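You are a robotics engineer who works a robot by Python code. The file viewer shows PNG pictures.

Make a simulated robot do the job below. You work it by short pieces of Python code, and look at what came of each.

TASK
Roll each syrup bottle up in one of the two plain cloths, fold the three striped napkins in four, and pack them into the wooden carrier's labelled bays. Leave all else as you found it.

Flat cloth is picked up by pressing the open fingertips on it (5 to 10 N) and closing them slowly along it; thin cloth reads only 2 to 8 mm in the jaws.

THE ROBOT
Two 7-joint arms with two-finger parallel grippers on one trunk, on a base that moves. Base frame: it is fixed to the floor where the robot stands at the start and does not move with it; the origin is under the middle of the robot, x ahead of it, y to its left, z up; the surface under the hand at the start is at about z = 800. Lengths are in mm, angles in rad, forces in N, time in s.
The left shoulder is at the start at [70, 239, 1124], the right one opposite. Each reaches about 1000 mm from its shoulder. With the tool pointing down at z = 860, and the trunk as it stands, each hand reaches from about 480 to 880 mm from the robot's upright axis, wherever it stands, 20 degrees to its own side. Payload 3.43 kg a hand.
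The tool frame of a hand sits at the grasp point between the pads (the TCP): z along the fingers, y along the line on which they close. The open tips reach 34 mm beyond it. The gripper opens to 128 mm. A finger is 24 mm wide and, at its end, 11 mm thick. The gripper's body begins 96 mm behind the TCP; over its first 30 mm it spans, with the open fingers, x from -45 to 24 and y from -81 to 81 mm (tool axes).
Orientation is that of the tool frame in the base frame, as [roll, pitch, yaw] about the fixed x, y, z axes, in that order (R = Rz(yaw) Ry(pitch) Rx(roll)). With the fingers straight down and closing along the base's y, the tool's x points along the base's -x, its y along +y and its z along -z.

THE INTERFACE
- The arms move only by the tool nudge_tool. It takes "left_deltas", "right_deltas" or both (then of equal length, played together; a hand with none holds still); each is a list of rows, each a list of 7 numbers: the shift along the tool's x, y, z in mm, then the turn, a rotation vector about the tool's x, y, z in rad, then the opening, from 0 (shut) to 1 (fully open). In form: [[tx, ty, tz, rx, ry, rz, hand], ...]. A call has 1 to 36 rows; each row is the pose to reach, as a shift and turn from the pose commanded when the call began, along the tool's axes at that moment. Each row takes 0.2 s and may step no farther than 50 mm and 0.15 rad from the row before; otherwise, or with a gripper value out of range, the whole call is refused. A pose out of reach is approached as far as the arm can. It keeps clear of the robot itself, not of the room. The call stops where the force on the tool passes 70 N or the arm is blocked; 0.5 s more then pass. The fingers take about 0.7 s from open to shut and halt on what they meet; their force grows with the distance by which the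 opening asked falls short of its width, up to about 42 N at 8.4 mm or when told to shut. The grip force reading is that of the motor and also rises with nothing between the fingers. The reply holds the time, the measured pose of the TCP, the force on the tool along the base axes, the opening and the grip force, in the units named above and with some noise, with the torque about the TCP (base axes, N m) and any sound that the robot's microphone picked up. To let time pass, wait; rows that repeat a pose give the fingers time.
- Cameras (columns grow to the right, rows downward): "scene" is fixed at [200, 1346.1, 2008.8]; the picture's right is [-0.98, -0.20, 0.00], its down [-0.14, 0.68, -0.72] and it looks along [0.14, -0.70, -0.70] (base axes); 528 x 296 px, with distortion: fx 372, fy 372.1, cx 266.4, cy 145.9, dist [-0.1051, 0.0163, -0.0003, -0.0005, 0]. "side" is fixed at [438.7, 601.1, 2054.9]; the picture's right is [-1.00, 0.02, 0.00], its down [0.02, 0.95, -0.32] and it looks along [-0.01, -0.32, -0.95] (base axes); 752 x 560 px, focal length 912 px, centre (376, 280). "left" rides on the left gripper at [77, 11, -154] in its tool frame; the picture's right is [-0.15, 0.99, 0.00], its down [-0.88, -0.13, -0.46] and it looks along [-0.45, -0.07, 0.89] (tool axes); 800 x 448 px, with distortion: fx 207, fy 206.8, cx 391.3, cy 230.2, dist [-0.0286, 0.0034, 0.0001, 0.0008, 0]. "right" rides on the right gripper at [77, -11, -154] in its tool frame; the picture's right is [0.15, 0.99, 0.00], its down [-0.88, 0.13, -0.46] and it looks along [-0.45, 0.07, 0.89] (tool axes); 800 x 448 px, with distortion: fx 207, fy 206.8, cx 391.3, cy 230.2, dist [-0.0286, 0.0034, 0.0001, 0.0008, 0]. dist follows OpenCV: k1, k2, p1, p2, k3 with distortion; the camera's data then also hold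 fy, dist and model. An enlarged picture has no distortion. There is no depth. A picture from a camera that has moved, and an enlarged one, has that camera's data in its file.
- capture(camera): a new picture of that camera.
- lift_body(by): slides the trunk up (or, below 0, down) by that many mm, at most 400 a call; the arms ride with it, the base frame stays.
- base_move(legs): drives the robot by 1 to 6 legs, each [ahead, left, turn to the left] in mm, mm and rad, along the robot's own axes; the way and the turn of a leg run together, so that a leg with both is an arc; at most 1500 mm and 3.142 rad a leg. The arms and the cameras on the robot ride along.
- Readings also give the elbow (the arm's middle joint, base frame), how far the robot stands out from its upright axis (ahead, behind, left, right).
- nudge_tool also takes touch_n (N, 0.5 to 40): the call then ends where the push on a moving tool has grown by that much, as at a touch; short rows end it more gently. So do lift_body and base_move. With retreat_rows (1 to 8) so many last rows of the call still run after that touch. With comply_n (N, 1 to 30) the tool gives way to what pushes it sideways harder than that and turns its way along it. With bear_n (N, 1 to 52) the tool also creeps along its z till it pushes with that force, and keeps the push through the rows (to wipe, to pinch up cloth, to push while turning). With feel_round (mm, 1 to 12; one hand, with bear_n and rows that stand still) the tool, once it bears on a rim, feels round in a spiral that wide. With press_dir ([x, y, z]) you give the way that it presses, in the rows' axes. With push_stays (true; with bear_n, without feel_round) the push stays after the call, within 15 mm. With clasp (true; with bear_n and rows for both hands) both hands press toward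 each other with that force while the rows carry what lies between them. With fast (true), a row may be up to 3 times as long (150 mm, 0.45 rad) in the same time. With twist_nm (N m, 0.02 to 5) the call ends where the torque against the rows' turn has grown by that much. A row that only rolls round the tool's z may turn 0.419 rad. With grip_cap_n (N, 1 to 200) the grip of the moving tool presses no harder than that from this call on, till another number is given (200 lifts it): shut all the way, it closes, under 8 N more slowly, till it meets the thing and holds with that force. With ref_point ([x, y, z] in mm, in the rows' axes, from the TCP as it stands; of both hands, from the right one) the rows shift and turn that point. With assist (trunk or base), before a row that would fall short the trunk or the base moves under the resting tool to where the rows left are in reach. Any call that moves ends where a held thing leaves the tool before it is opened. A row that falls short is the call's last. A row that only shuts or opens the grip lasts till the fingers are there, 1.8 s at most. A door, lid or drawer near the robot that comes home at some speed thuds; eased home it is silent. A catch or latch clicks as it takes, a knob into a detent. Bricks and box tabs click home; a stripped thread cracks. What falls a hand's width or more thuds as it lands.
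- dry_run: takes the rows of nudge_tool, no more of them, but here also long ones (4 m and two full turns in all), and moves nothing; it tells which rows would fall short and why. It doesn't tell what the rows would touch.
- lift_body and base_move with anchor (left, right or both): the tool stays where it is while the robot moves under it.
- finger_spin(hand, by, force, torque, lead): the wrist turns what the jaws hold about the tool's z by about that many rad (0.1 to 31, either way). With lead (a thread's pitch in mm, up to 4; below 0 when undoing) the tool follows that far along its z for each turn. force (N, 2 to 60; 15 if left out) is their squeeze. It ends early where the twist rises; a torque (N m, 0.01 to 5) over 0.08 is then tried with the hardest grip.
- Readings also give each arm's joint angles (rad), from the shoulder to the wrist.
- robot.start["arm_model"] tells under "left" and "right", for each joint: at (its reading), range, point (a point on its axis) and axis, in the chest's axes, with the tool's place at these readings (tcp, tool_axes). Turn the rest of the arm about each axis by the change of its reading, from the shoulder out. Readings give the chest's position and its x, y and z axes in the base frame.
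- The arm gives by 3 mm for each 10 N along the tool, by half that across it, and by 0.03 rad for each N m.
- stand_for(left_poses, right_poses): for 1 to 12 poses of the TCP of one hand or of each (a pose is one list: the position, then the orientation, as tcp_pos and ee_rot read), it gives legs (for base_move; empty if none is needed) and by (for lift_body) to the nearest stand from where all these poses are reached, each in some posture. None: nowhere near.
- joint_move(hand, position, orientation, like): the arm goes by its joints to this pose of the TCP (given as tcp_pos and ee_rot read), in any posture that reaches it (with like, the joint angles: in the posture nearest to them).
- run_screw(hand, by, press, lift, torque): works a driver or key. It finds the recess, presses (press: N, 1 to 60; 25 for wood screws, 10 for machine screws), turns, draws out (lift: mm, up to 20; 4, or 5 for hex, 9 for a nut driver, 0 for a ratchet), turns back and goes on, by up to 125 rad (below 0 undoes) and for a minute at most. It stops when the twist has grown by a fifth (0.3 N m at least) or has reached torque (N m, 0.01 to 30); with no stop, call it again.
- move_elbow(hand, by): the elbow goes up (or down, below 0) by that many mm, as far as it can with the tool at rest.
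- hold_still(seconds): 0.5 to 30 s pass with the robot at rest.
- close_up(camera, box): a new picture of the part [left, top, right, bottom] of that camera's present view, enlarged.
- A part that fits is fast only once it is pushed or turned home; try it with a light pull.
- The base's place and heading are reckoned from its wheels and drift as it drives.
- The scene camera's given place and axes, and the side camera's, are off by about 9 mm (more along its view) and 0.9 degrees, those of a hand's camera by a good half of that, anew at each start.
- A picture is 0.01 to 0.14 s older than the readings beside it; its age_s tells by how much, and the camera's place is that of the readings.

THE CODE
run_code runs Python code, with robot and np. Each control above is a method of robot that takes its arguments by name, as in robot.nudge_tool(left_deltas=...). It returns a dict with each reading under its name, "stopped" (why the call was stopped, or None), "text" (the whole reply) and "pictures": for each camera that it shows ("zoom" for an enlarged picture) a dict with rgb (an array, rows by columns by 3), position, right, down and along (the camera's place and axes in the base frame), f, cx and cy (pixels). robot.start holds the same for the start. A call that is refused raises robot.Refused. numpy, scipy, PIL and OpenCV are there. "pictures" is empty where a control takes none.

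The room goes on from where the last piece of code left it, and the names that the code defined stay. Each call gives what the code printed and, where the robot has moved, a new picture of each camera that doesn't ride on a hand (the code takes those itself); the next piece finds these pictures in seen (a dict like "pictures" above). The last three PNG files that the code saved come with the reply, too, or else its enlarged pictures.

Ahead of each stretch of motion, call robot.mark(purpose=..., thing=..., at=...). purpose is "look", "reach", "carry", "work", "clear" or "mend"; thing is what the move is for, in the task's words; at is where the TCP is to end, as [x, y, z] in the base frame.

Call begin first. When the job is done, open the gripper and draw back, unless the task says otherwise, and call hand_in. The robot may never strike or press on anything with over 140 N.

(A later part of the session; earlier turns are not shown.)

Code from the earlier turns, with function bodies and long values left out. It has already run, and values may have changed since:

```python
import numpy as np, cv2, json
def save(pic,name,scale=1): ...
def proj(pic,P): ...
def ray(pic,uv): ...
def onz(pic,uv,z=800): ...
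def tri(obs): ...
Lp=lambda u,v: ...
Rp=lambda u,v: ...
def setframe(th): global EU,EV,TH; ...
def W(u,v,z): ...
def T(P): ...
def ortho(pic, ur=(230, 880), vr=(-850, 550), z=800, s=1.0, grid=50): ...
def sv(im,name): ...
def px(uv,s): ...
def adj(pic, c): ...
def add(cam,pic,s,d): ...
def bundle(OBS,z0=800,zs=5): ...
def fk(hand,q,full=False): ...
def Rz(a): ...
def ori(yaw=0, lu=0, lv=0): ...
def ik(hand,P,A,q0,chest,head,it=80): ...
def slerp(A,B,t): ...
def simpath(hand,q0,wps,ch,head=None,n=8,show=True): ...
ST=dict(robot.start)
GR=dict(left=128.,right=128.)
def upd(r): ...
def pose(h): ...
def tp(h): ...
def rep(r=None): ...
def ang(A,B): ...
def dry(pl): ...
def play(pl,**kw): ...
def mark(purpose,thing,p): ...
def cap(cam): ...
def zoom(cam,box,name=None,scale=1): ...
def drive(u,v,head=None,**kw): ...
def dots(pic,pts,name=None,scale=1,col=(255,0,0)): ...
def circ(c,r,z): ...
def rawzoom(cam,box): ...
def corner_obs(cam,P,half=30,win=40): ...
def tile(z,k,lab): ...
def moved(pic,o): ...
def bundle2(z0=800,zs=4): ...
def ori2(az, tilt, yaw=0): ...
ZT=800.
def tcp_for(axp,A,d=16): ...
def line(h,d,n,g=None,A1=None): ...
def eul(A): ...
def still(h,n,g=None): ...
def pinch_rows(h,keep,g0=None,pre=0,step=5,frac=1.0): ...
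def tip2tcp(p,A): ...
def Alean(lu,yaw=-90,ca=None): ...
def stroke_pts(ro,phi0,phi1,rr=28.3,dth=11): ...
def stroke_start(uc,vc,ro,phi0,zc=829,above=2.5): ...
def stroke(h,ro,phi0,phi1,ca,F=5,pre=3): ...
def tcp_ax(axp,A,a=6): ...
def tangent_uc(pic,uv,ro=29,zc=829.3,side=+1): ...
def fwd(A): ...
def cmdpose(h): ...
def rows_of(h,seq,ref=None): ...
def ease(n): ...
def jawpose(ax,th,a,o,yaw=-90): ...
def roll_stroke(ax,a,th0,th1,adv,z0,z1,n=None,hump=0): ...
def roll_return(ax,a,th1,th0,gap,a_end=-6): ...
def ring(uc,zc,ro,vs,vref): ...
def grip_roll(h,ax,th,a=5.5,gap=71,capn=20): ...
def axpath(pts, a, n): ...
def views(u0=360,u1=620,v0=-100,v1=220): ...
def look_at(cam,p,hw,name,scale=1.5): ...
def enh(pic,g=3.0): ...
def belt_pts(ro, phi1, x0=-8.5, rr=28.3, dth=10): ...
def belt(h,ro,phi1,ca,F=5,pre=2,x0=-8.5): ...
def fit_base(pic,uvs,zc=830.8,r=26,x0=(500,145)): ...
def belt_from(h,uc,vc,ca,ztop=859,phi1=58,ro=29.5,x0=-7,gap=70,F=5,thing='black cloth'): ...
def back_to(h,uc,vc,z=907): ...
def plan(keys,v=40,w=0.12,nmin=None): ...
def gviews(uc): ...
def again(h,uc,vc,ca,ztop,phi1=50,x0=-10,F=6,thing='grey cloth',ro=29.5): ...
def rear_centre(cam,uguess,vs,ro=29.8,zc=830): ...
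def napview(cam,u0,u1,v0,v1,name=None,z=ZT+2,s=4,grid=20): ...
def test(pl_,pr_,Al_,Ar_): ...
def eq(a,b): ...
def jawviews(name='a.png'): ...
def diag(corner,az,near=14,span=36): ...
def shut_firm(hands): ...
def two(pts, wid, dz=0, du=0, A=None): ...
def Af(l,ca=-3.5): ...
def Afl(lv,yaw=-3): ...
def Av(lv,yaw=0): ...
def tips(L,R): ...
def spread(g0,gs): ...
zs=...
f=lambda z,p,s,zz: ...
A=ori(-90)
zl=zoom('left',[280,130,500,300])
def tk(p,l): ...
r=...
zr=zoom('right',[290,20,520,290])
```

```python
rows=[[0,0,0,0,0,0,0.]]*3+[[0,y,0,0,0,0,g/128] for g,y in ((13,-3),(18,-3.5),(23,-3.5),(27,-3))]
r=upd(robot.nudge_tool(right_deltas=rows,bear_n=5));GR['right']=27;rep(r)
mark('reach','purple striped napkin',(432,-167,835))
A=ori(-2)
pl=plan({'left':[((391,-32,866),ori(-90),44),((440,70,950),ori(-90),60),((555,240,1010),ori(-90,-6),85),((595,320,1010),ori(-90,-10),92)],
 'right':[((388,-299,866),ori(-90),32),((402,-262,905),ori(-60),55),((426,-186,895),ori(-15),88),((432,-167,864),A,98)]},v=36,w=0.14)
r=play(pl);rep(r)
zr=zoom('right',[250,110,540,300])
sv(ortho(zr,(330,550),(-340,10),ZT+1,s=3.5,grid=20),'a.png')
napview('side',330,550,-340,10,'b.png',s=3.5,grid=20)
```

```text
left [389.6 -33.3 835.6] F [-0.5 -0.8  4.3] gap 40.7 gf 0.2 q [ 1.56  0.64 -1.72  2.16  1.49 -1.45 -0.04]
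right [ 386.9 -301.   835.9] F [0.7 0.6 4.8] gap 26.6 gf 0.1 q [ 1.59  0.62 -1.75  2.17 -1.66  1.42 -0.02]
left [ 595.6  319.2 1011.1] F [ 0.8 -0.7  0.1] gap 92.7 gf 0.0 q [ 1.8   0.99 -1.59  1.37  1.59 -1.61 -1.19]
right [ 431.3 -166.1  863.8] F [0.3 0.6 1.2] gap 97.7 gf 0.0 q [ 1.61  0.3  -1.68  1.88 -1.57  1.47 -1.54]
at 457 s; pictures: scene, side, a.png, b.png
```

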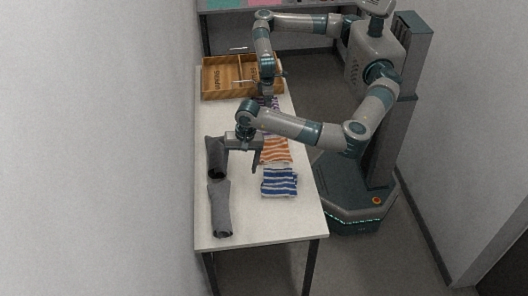

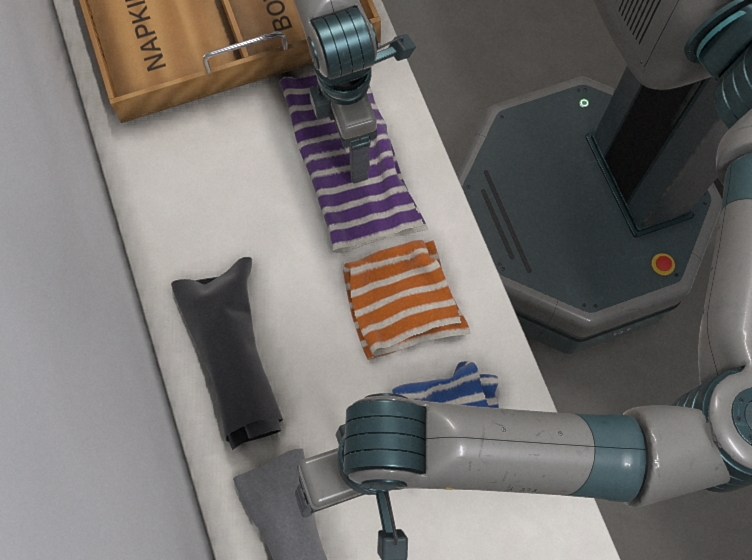

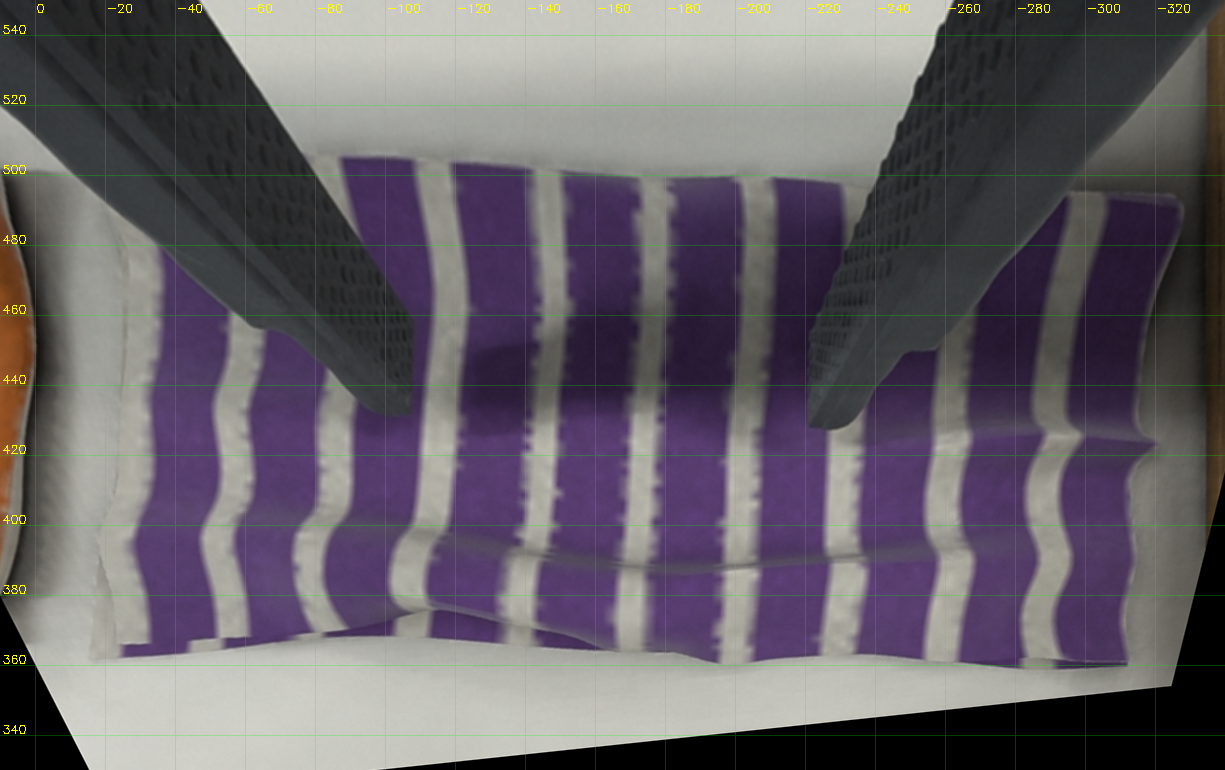

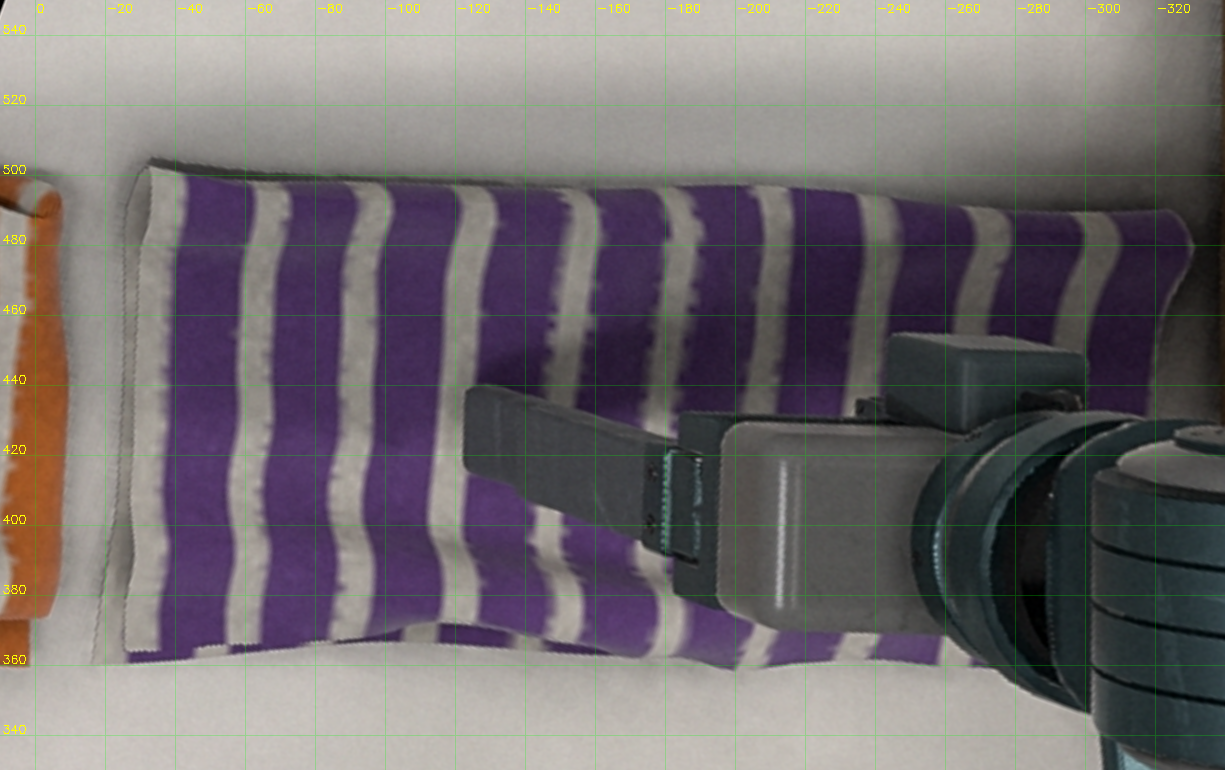

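```python
A=ori(-2.5)
r=play(plan({'right':[((431,-169,848),A,94),((431,-169,836.5),A,92)]},v=10))
rows=[[0,0,0,0,0,0,92/128]]*4+[[0,0,0,0,0,0,g/128] for g in np.linspace(92,48,12)[1:]]
r=upd(robot.nudge_tool(right_deltas=rows,bear_n=10));GR['right']=48;rep(r)
zr=zoom('right',[290,130,510,290],'b.png')
sv(ortho(zoom('right',[250,110,540,300]),(330,550),(-340,10),ZT+1,s=3.5,grid=20),'a.png')
look_at('side',(450,-169,810),80,'c.png',1.2)
```

```text
left [ 595.3  319.2 1011.1] F [ 0.6 -1.   0. ] gap 92.7 gf 0.0 q [ 1.8   0.99 -1.59  1.37  1.59 -1.61 -1.19]
right [ 430.9 -168.4  835.4] F [0.1 0.6 9.2] gap 47.9 gf 0.9 q [ 1.57  0.3  -1.7   1.87 -1.61  1.44 -1.53]
at 464 s; pictures: scene, side, b.png, a.png, c.png
```

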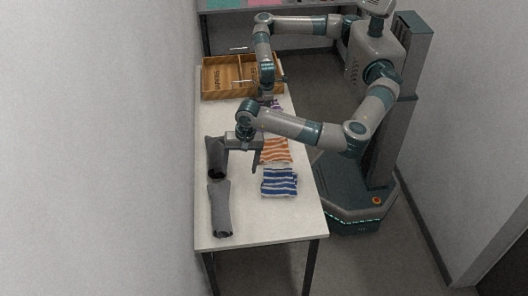

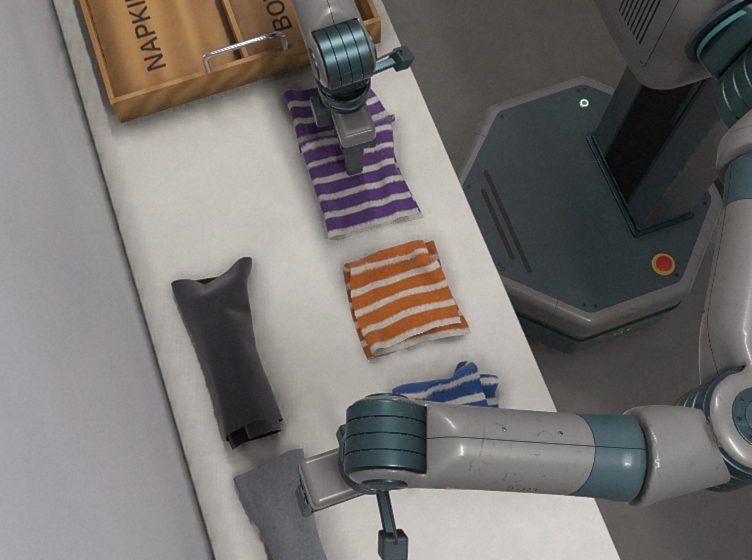

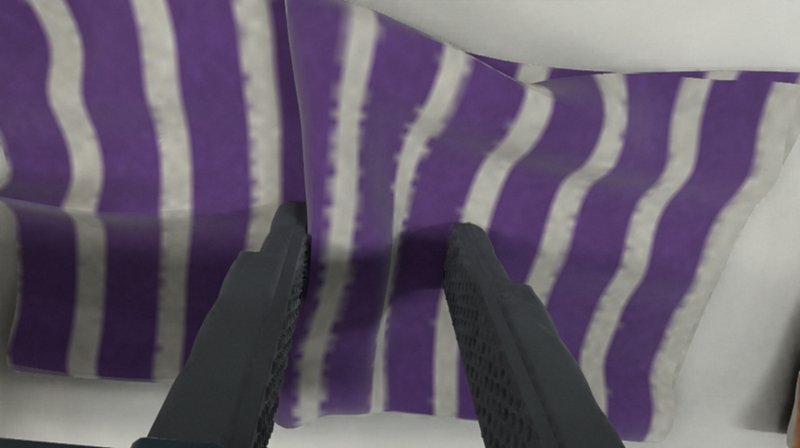

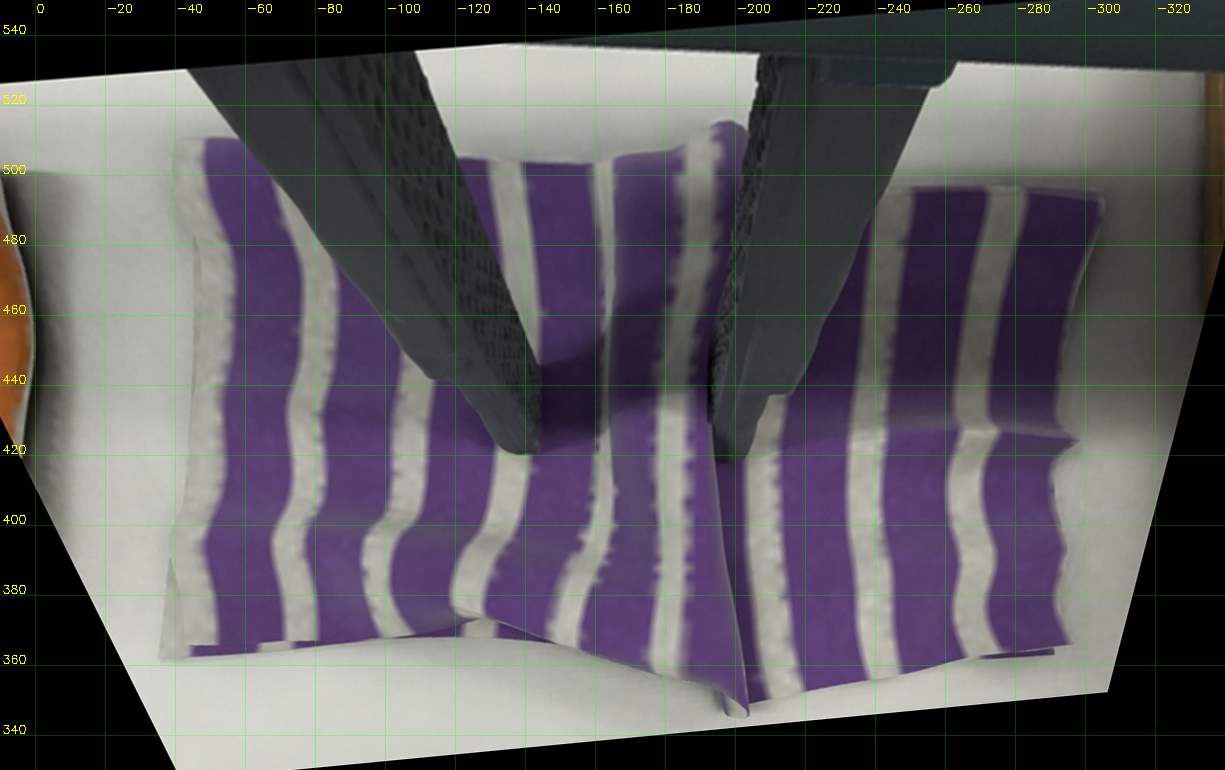

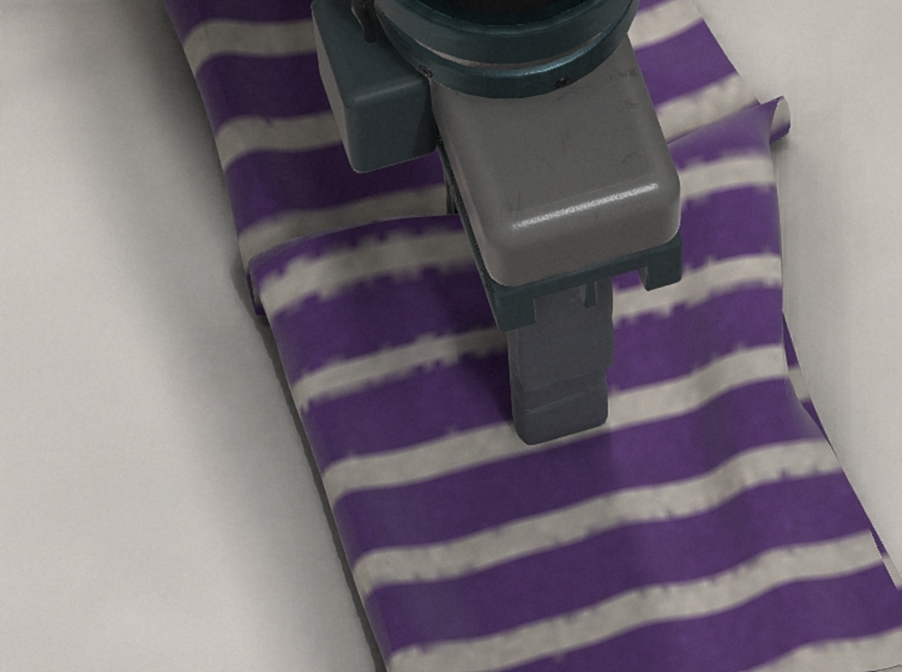

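```python
P,A=pose('right');p=T(P);P=W(p[0],p[1],836.8);A=ori(-2.5)
yv=A[:,1]*np.sign(T(A[:,1])[1])
seq=[(P,A,48)]+[(P-yv*(48-g)/2*0.8,A,g) for g in (42,36,30,24,18,13)]+[(P-yv*22*0.8,A,0)]*3
r=play({'right':seq});rep(r)
zr=zoom('right',[290,110,510,290],'b.png')
look_at('side',(450,-185,810),80,'c.png',1.2)
```

```text
left [ 595.4  319.3 1011. ] F [ 0.4 -0.8  0. ] gap 92.7 gf 0.2 q [ 1.8   0.99 -1.59  1.37  1.59 -1.61 -1.19]
right [ 430.6 -186.6  836. ] F [-0.7  1.6  2.9] gap 2.9 gf 42.4 q [ 1.57  0.34 -1.7   1.9  -1.61  1.45 -1.55]
at 466 s; pictures: scene, side, b.png, c.png
```

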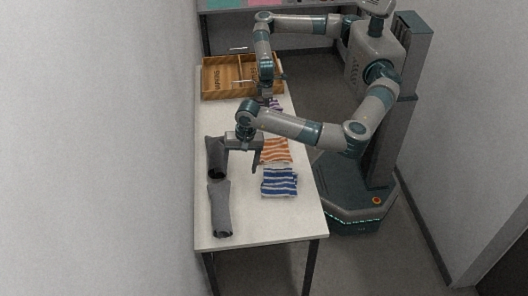

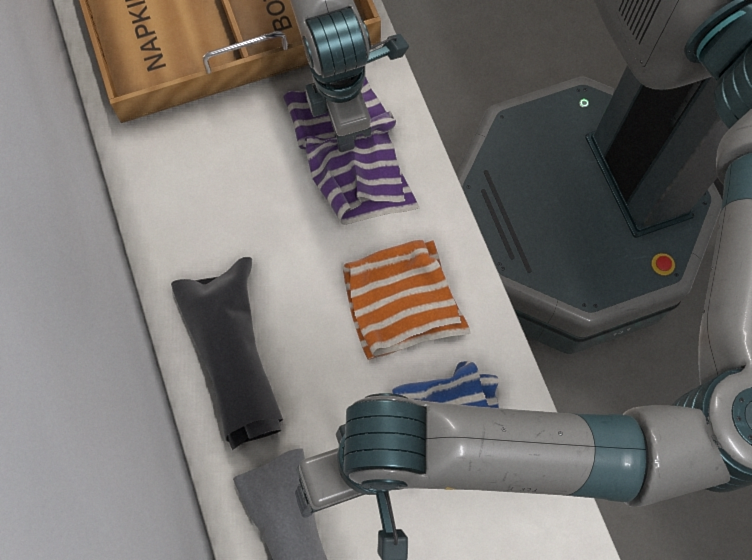

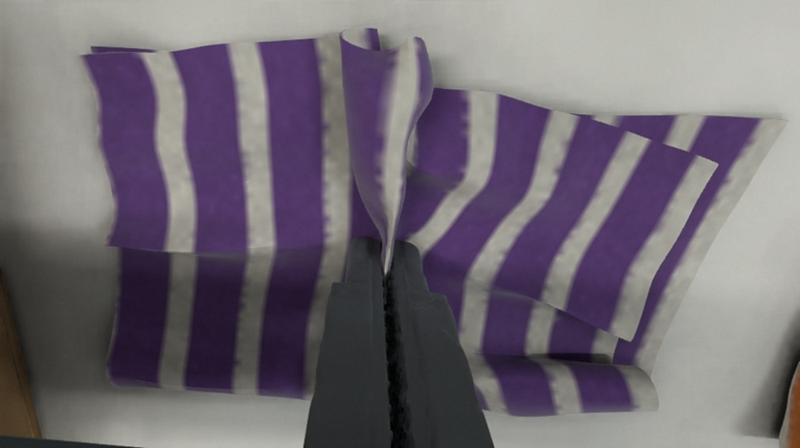

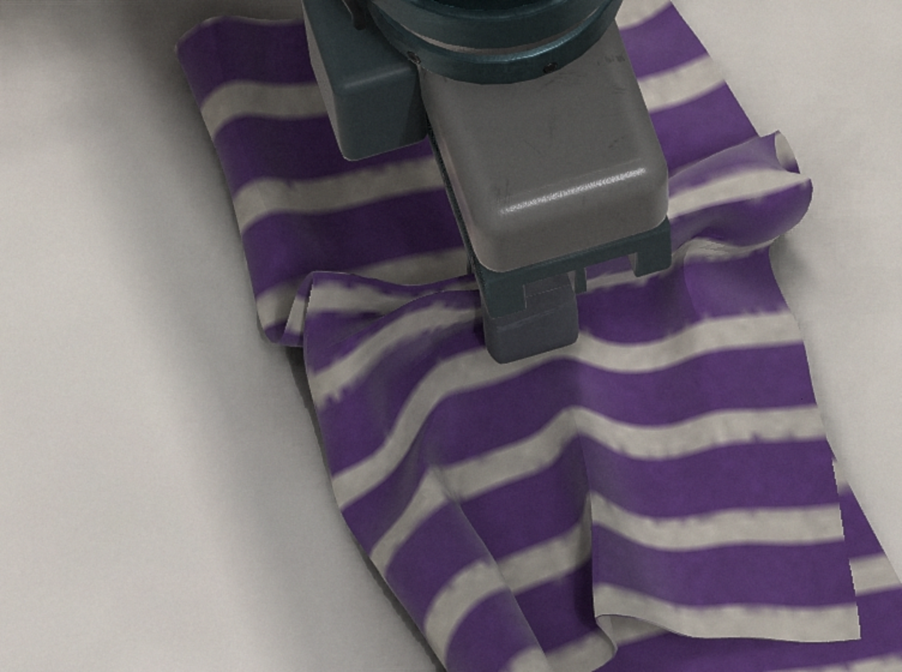

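```python
GR['right']=0
mark('work','purple striped napkin',(431,-186,965))
r=play(plan({'right':[((430.6,-186.5,848),A,0),((431,-186,880),A,0)]},v=14));rep(r)
zr=zoom('right',[290,110,510,290],'b.png')
look_at('side',(440,-180,820),80,'c.png',1.2)
```

```text
left [ 595.5  319.3 1011. ] F [ 0.6 -0.5 -0.2] gap 92.7 gf 0.1 q [ 1.8   0.99 -1.59  1.37  1.59 -1.61 -1.19]
right [ 431.  -185.6  880.6] F [-0.7  0.9  0.7] gap 2.9 gf 42.4 q [ 1.63  0.34 -1.65  1.91 -1.54  1.49 -1.53]
at 467 s; pictures: scene, side, b.png, c.png
```

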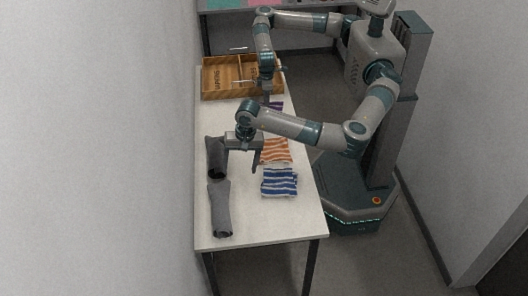

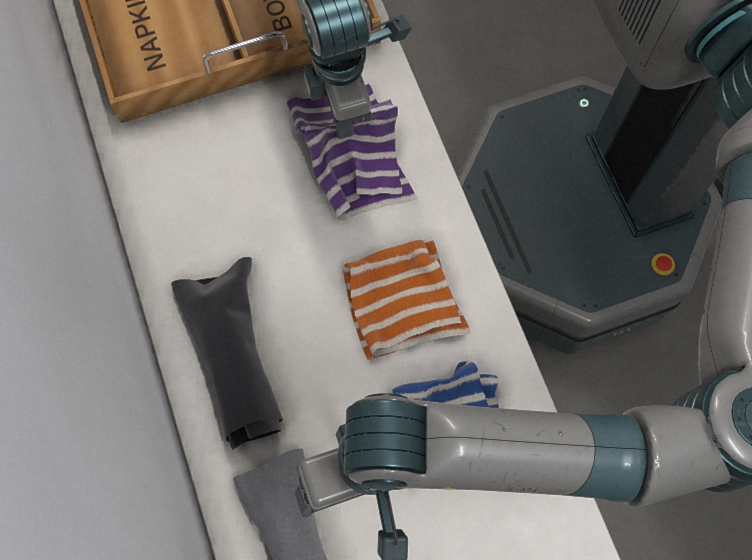

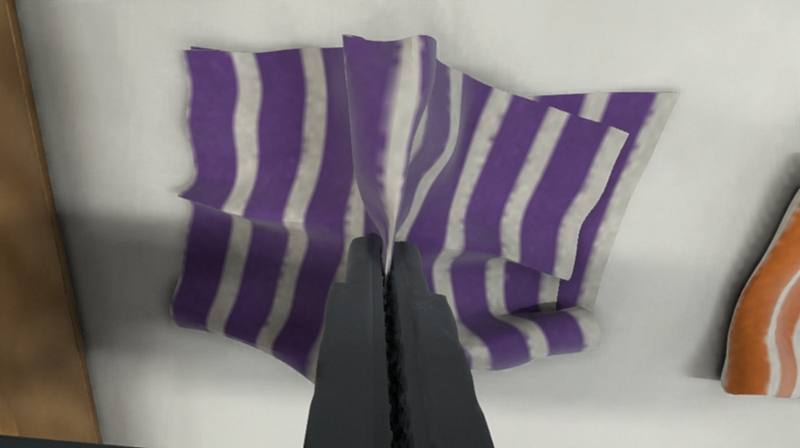

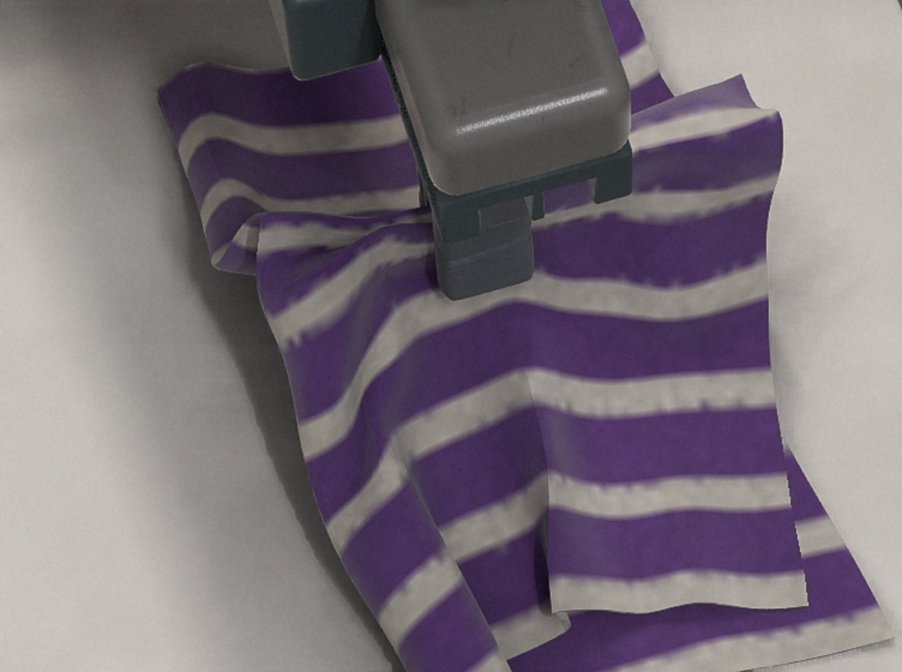

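```python
r=play(plan({'right':[((432,-185,975),A,0)]},v=18));rep(r)
zr=zoom('right',[290,110,510,290],'b.png')
look_at('side',(440,-180,880),80,'c.png',1.2)
look_at('scene',(440,-180,880),40,'a.png',1.2)
```

```text
left [ 595.5  319.3 1010.9] F [ 0.9 -0.4  0. ] gap 92.7 gf 0.0 q [ 1.8   1.   -1.59  1.37  1.59 -1.6  -1.19]
right [ 432.  -184.8  974.8] F [-0.9  1.2  0.2] gap 2.9 gf 42.2 q [ 1.76  0.34 -1.56  1.88 -1.38  1.59 -1.57]
at 469 s; pictures: scene, side, b.png, c.png, a.png
```

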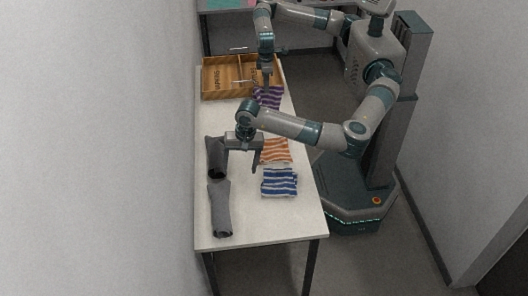

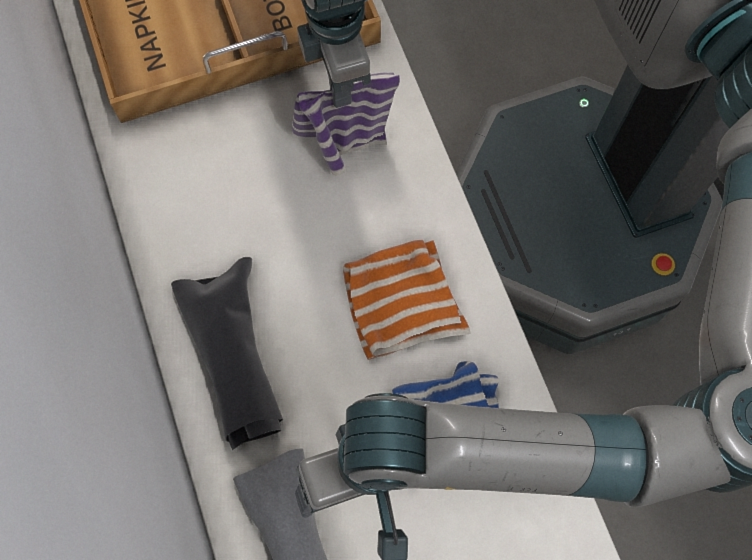

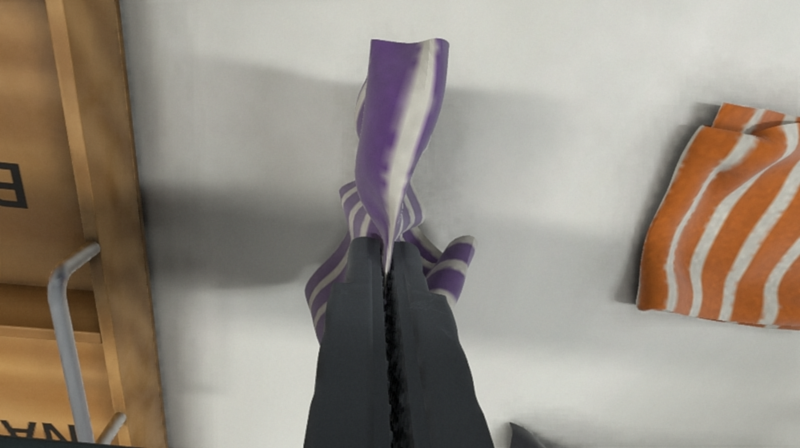

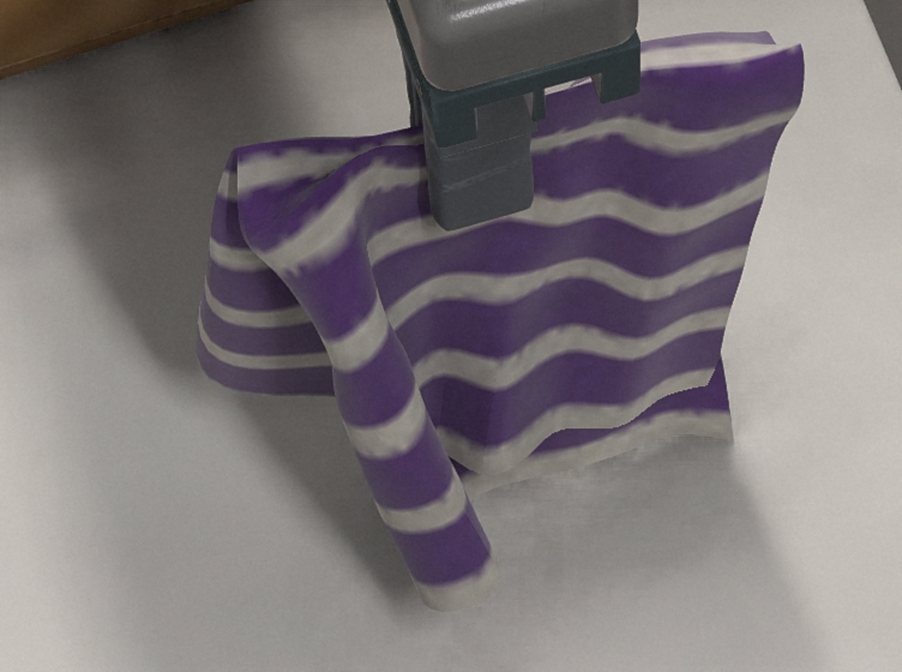

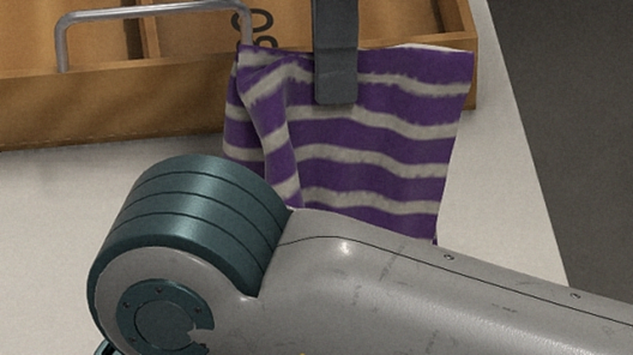

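```python
pts=[((480,-225,1015),0,-2),((590,-330,1050),0,0),((630,-420,1020),0,0),((632,-458,950),-2,0),((632,-478,925),-7,0),((632,-508,893),-15,0),((632,-545,855),-26,0),((632,-572,830),-33,0),((632,-583,823),-35,0)]
keys=[(tip2tcp(p,Av(l,y)),Av(l,y),0) for p,l,y in pts]
pl=plan({'right':keys},v=26,w=0.1)
d=dry(pl);print(d['text'][:400]);print(len(pl['right']))
if 'every row' in d['text']:
    mark('carry','purple striped napkin',keys[-1][0])
    n=len(pl['right'])
    r=play(plan({'right':keys[:4]},v=30,w=0.1));rep(r)
    zr=zoom('right',[200,60,600,330],'a.png',1.3)
    sv(ortho(zr,(500,760),(-680,-330),810,s=3,grid=20),'b.png')
    look_at('scene',(630,-480,860),45,'c.png',1.2)
```

```text
26 rows; right hand would fall short: row 24, 25, 26 (row 24: joint 7 at its end (1 is at the shoulder); short by 15.0 mm and 0.052 rad; another posture of the arm reaches the last pose; with assist the robot looks for a place from which the rows are in reach)
right hand would fall short: row 24, 25, 26 (row 24: joint 7 at its end (1 is at the shoulder); short by 15.0 mm and 0.052 rad; another posture of the arm reaches the last pose; with assist the robot looks for a place from which the rows are in reach)
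26
at 469 s; pictures: scene, side
```

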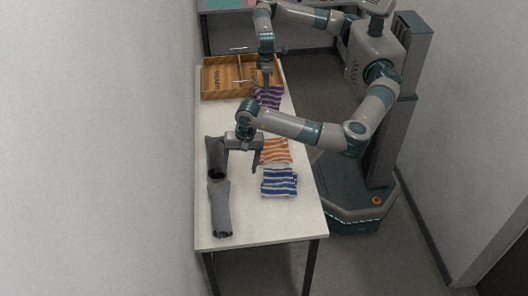

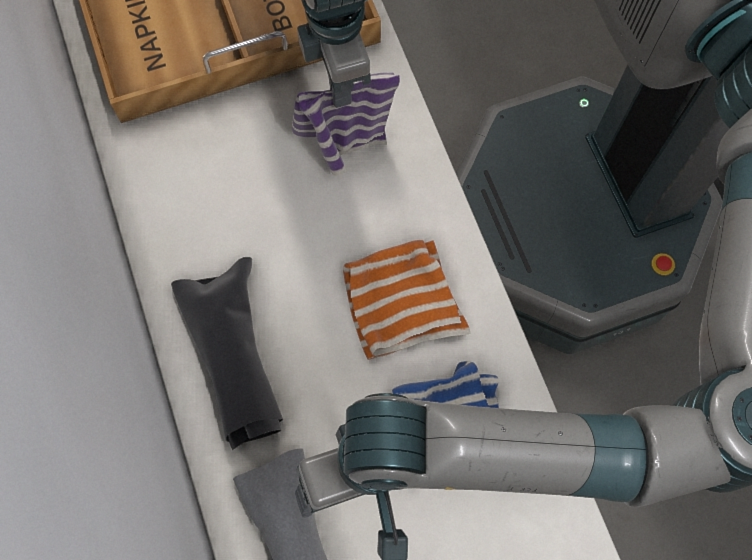

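```python
mark('carry','purple striped napkin',(632,-602,851))
r=play(plan({'right':[((450,-200,1030),Av(0,-2),0),((490,-225,1078),Av(0,-1),0)]},v=30))
r=drive(-55,-255);rep(r);print(T([*ST['robot x, y, heading'][:2],0]),ST['robot x, y, heading'][2])
pts=[((600,-365,1046),0,0),((630,-425,1015),0,0),((632,-458,950),-2,0),((632,-478,925),-7,0),((632,-508,893),-15,0),((632,-545,855),-26,0),((632,-572,830),-33,0),((632,-583,823),-35,0)]
keys=[(tip2tcp(p,Av(l,y)),Av(l,y),0) for p,l,y in pts]
d=dry(plan({'right':keys},v=26,w=0.1));print(d['text'][:400])
if 'every row' in d['text']:
    r=play(plan({'right':keys[:3]},v=30,w=0.1));rep(r)
    zr=zoom('right',[200,60,600,330],'a.png',1.3)
    sv(ortho(zr,(500,760),(-680,-330),810,s=3,grid=20),'b.png')
    look_at('scene',(630,-480,860),45,'c.png',1.2)
```

```text
left [ 629.   231.  1010.9] F [-0.   0.2  0.5] gap 92.7 gf 0.1 q [ 1.8   0.99 -1.59  1.37  1.59 -1.61 -1.19]
right [ 525.1 -313.1 1077.8] F [-0.5  1.2  0.5] gap 2.9 gf 41.6 q [ 1.88  0.37 -1.49  1.63 -1.26  1.74 -1.84]
[ -54.02 -257.25    0.  ] 0.321
19 rows; every row is in reach
every row is in reach
left [ 629.   230.5 1011.1] F [-0.4  0.3  0.5] gap 92.7 gf 0.1 q [ 1.8   0.99 -1.59  1.37  1.59 -1.61 -1.19]
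right [ 632.5 -459.2  983.7] F [-0.2  0.7  1.3] gap 2.9 gf 41.6 q [ 1.72  0.57 -1.56  1.42 -1.44  1.66 -2.28]
at 477 s; pictures: scene, side, a.png, b.png, c.png
```

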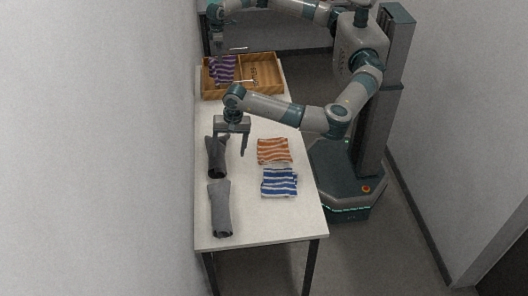

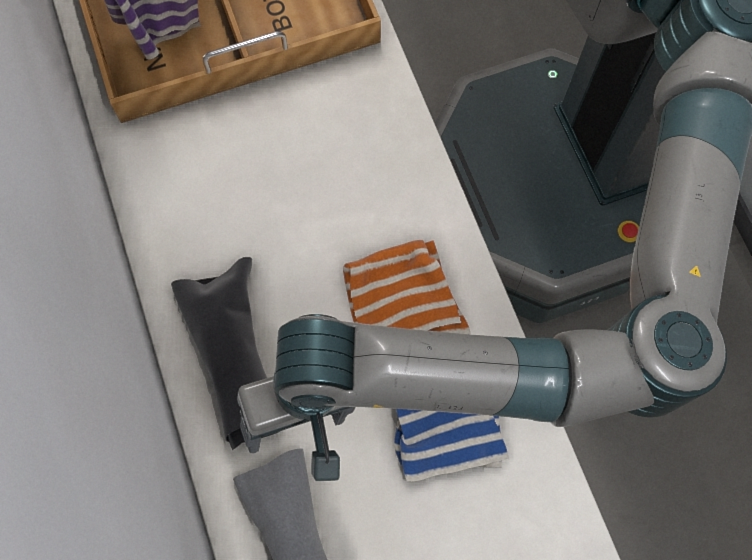

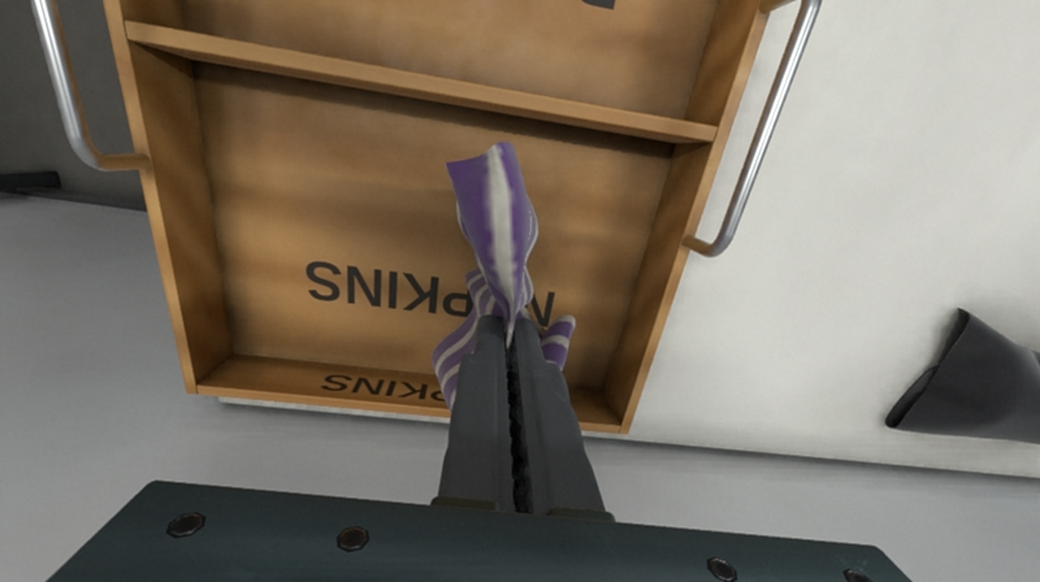

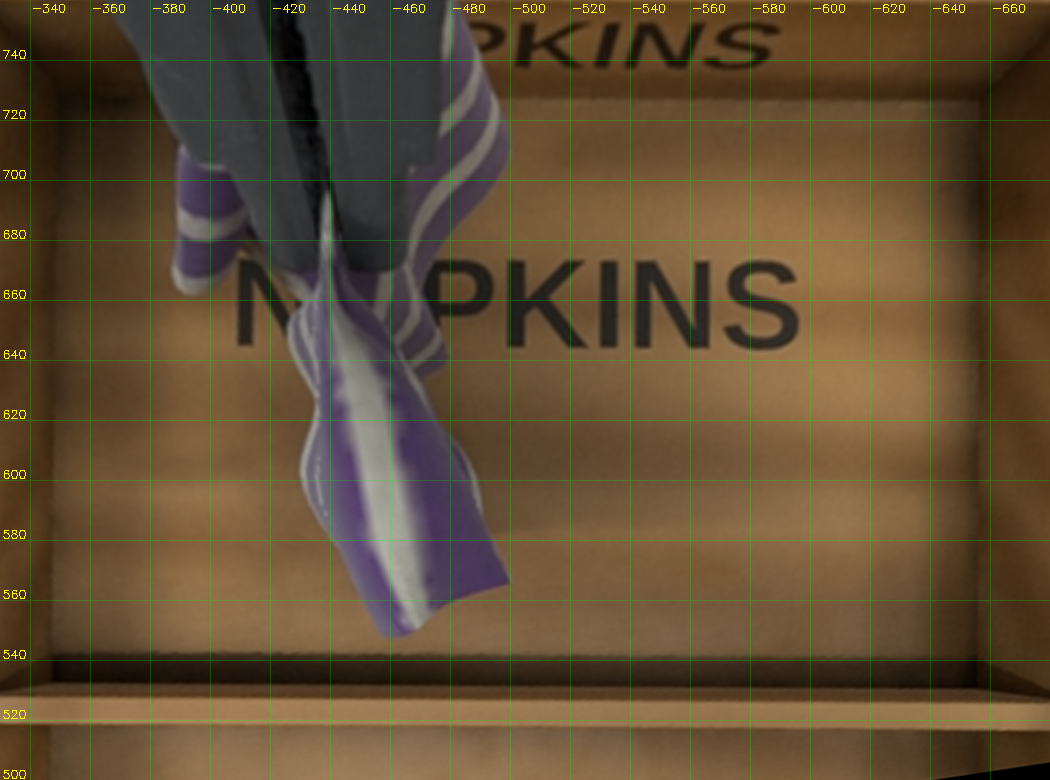

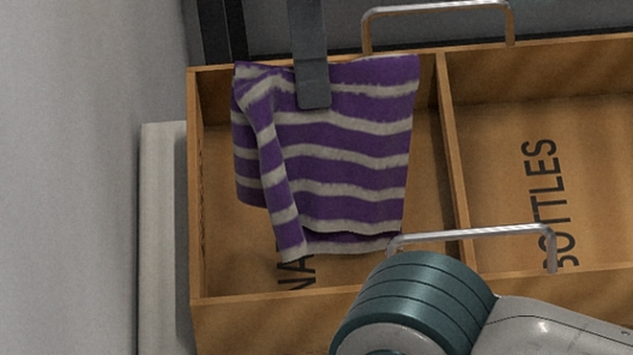

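```python
zr2=zoom('right',[300,140,460,240],'a.png',1.4)
for zz in (804,808,812,816):
    print(zz,'side N',f(zs,(290,237),1.5,zz),f(zs,(352,219),1.5,zz),'right N',f(zr,(554,292),1.3,zz),f(zr,(550,326),1.3,zz),'rim',f(zr,(127,28),1.3,862),f(zr,(718,133),1.3,862),f(zr,(196,384),1.3,862),f(zr,(622,425),1.3,862), 'floor',f(zr,(232,353),1.3,zz),f(zr,(605,391),1.3,zz))
```

```text
804 side N [ 676.  -412.4  804. ] [ 646.1 -411.7  804. ] right N [ 646.6 -408.   804. ] [ 675.3 -405.8  804. ] rim [ 526.2 -654.4  862. ] [ 528.1 -345.5  862. ] [ 726.1 -655.8  862. ] [ 727.5 -347.8  862. ] floor [ 729.8 -660.8  804. ] [ 730.3 -345.   804. ]
808 side N [ 675.8 -409.7  808. ] [ 645.9 -409.   808. ] right N [ 645.5 -408.9  808. ] [ 673.8 -406.6  808. ] rim [ 526.2 -654.4  862. ] [ 528.1 -345.5  862. ] [ 726.1 -655.8  862. ] [ 727.5 -347.8  862. ] floor [ 727.6 -658.6  808. ] [ 728.2 -346.6  808. ]
812 side N [ 675.5 -407.   812. ] [ 645.7 -406.3  812. ] right N [ 644.4 -409.7  812. ] [ 672.4 -407.5  812. ] rim [ 526.2 -654.4  862. ] [ 528.1 -345.5  862. ] [ 726.1 -655.8  862. ] [ 727.5 -347.8  862. ] floor [ 725.5 -656.3  812. ] [ 726.1 -348.2  812. ]
816 side N [ 675.3 -404.3  816. ] [ 645.6 -403.6  816. ] right N [ 643.3 -410.6  816. ] [ 670.9 -408.4  816. ] rim [ 526.2 -654.4  862. ] [ 528.1 -345.5  862. ] [ 726.1 -655.8  862. ] [ 727.5 -347.8  862. ] floor [ 723.4 -654.1  816. ] [ 724.  -349.8  816. ]
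at 477 s; pictures: a.png
```

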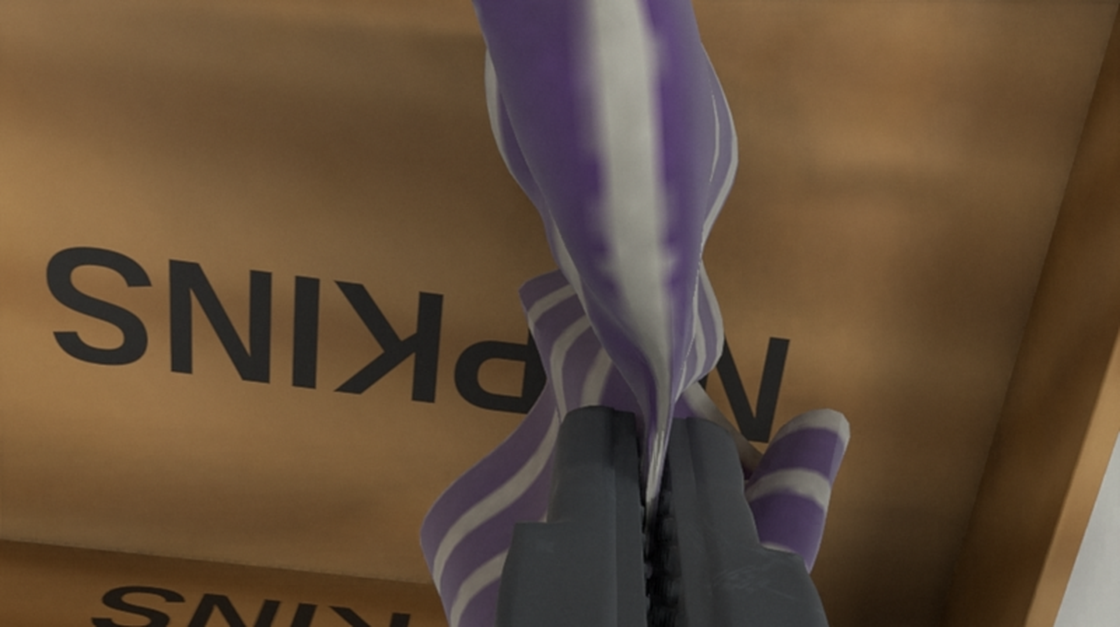

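```python
pts=[((631,-472,932),-6,0),((630,-504,903),-14,0),((630,-545,860),-26,0),((630,-574,831),-33,0),((630,-586,822),-35,0)]
keys=[(tip2tcp(p,Av(l,y)),Av(l,y),0) for p,l,y in pts]
r=play(plan({'right':keys},v=20,w=0.1));rep(r)
zr=zoom('right',[280,100,540,300],'a.png',1.3)
look_at('scene',(630,-530,820),32,'c.png',1.2)
```

```text
left [ 629.   230.2 1011.2] F [ 0.1 -0.1  0.5] gap 92.7 gf 0.0 q [ 1.8   0.99 -1.59  1.37  1.59 -1.61 -1.19]
right [ 629.7 -605.9  849.5] F [0.3 1.3 0.2] gap 2.9 gf 41.7 q [ 1.32  0.9  -1.34  1.22 -1.14  1.38 -2.9 ]
at 482 s; pictures: scene, side, a.png, c.png
```

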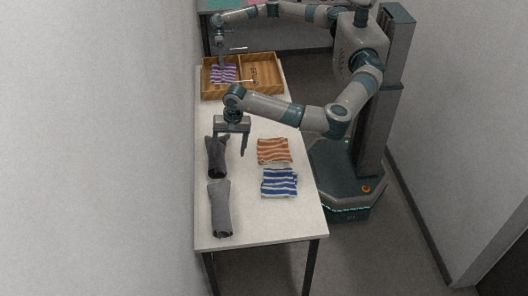

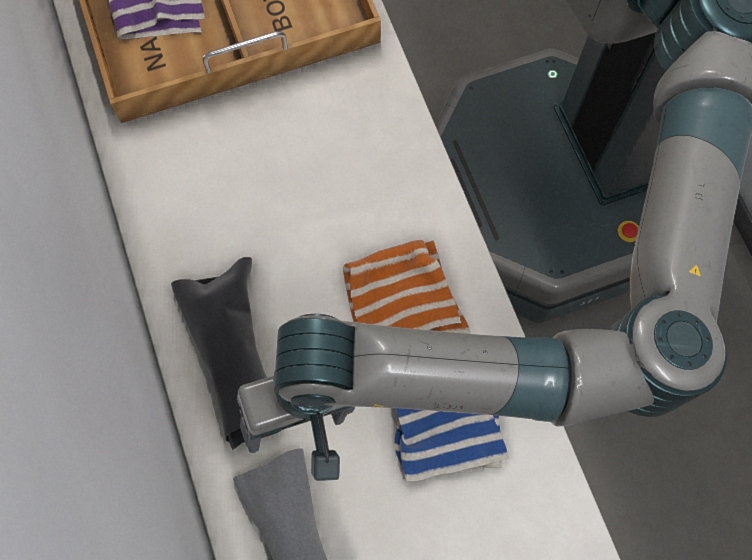

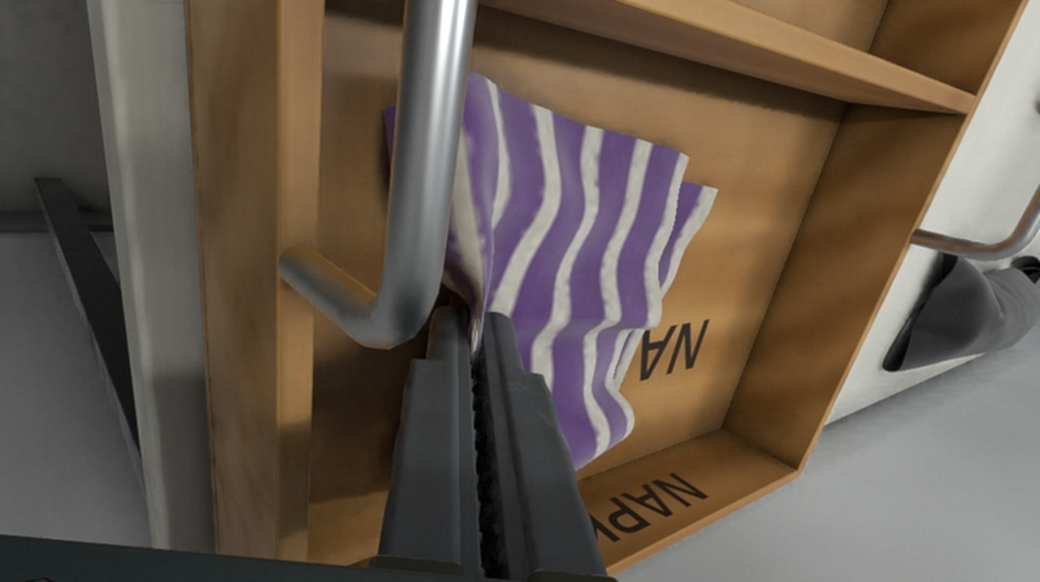

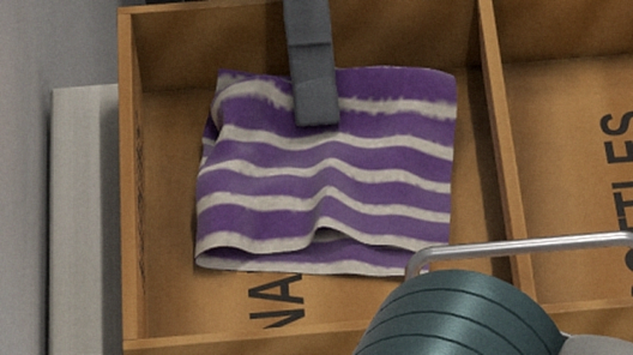

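```python
mark('clear','purple striped napkin',(620,-540,985))
P,A=pose('right')
up=A[:,1]*np.sign(A[2,1])
seq=[(P+up*(g-3)/2,A,g) for g in (16,28)]
r=play({'right':seq})
tipc=T(pose('right')[0]+34*pose('right')[1][:,2]);print(tipc)
pts=[((630,-595,843),-31,28),((630,-610,866),-22,28),((628,-595,915),-8,32),((615,-520,960),0,36)]
keys=[(tip2tcp(p,Av(l)),Av(l),g) for p,l,g in pts]
pl=plan({'right':keys},v=20,w=0.1)
d=dry(pl);print(d['text'][:400])
if 'every row' in d['text']:
    r=play(pl);rep(r)
    zr=zoom('right',[250,100,520,300],'a.png',1.3)
    sv(ortho(zr,(520,740),(-670,-420),816,s=4,grid=20),'b.png')
    look_at('scene',(630,-530,820),30,'c.png',1.2)
```

```text
[ 629.22 -575.88  829.1 ]
12 rows; every row is in reach
every row is in reach
left [ 629.   230.4 1011.1] F [ 0.2 -0.3  0.7] gap 92.7 gf 0.0 q [ 1.8   0.99 -1.59  1.37  1.59 -1.61 -1.19]
right [ 615.4 -520.3  994.4] F [-0.4  0.9  1.2] gap 36.9 gf 0.0 q [ 1.72  0.68 -1.52  1.48 -1.46  1.72 -2.33]
at 486 s; pictures: scene, side, a.png, b.png, c.png
```

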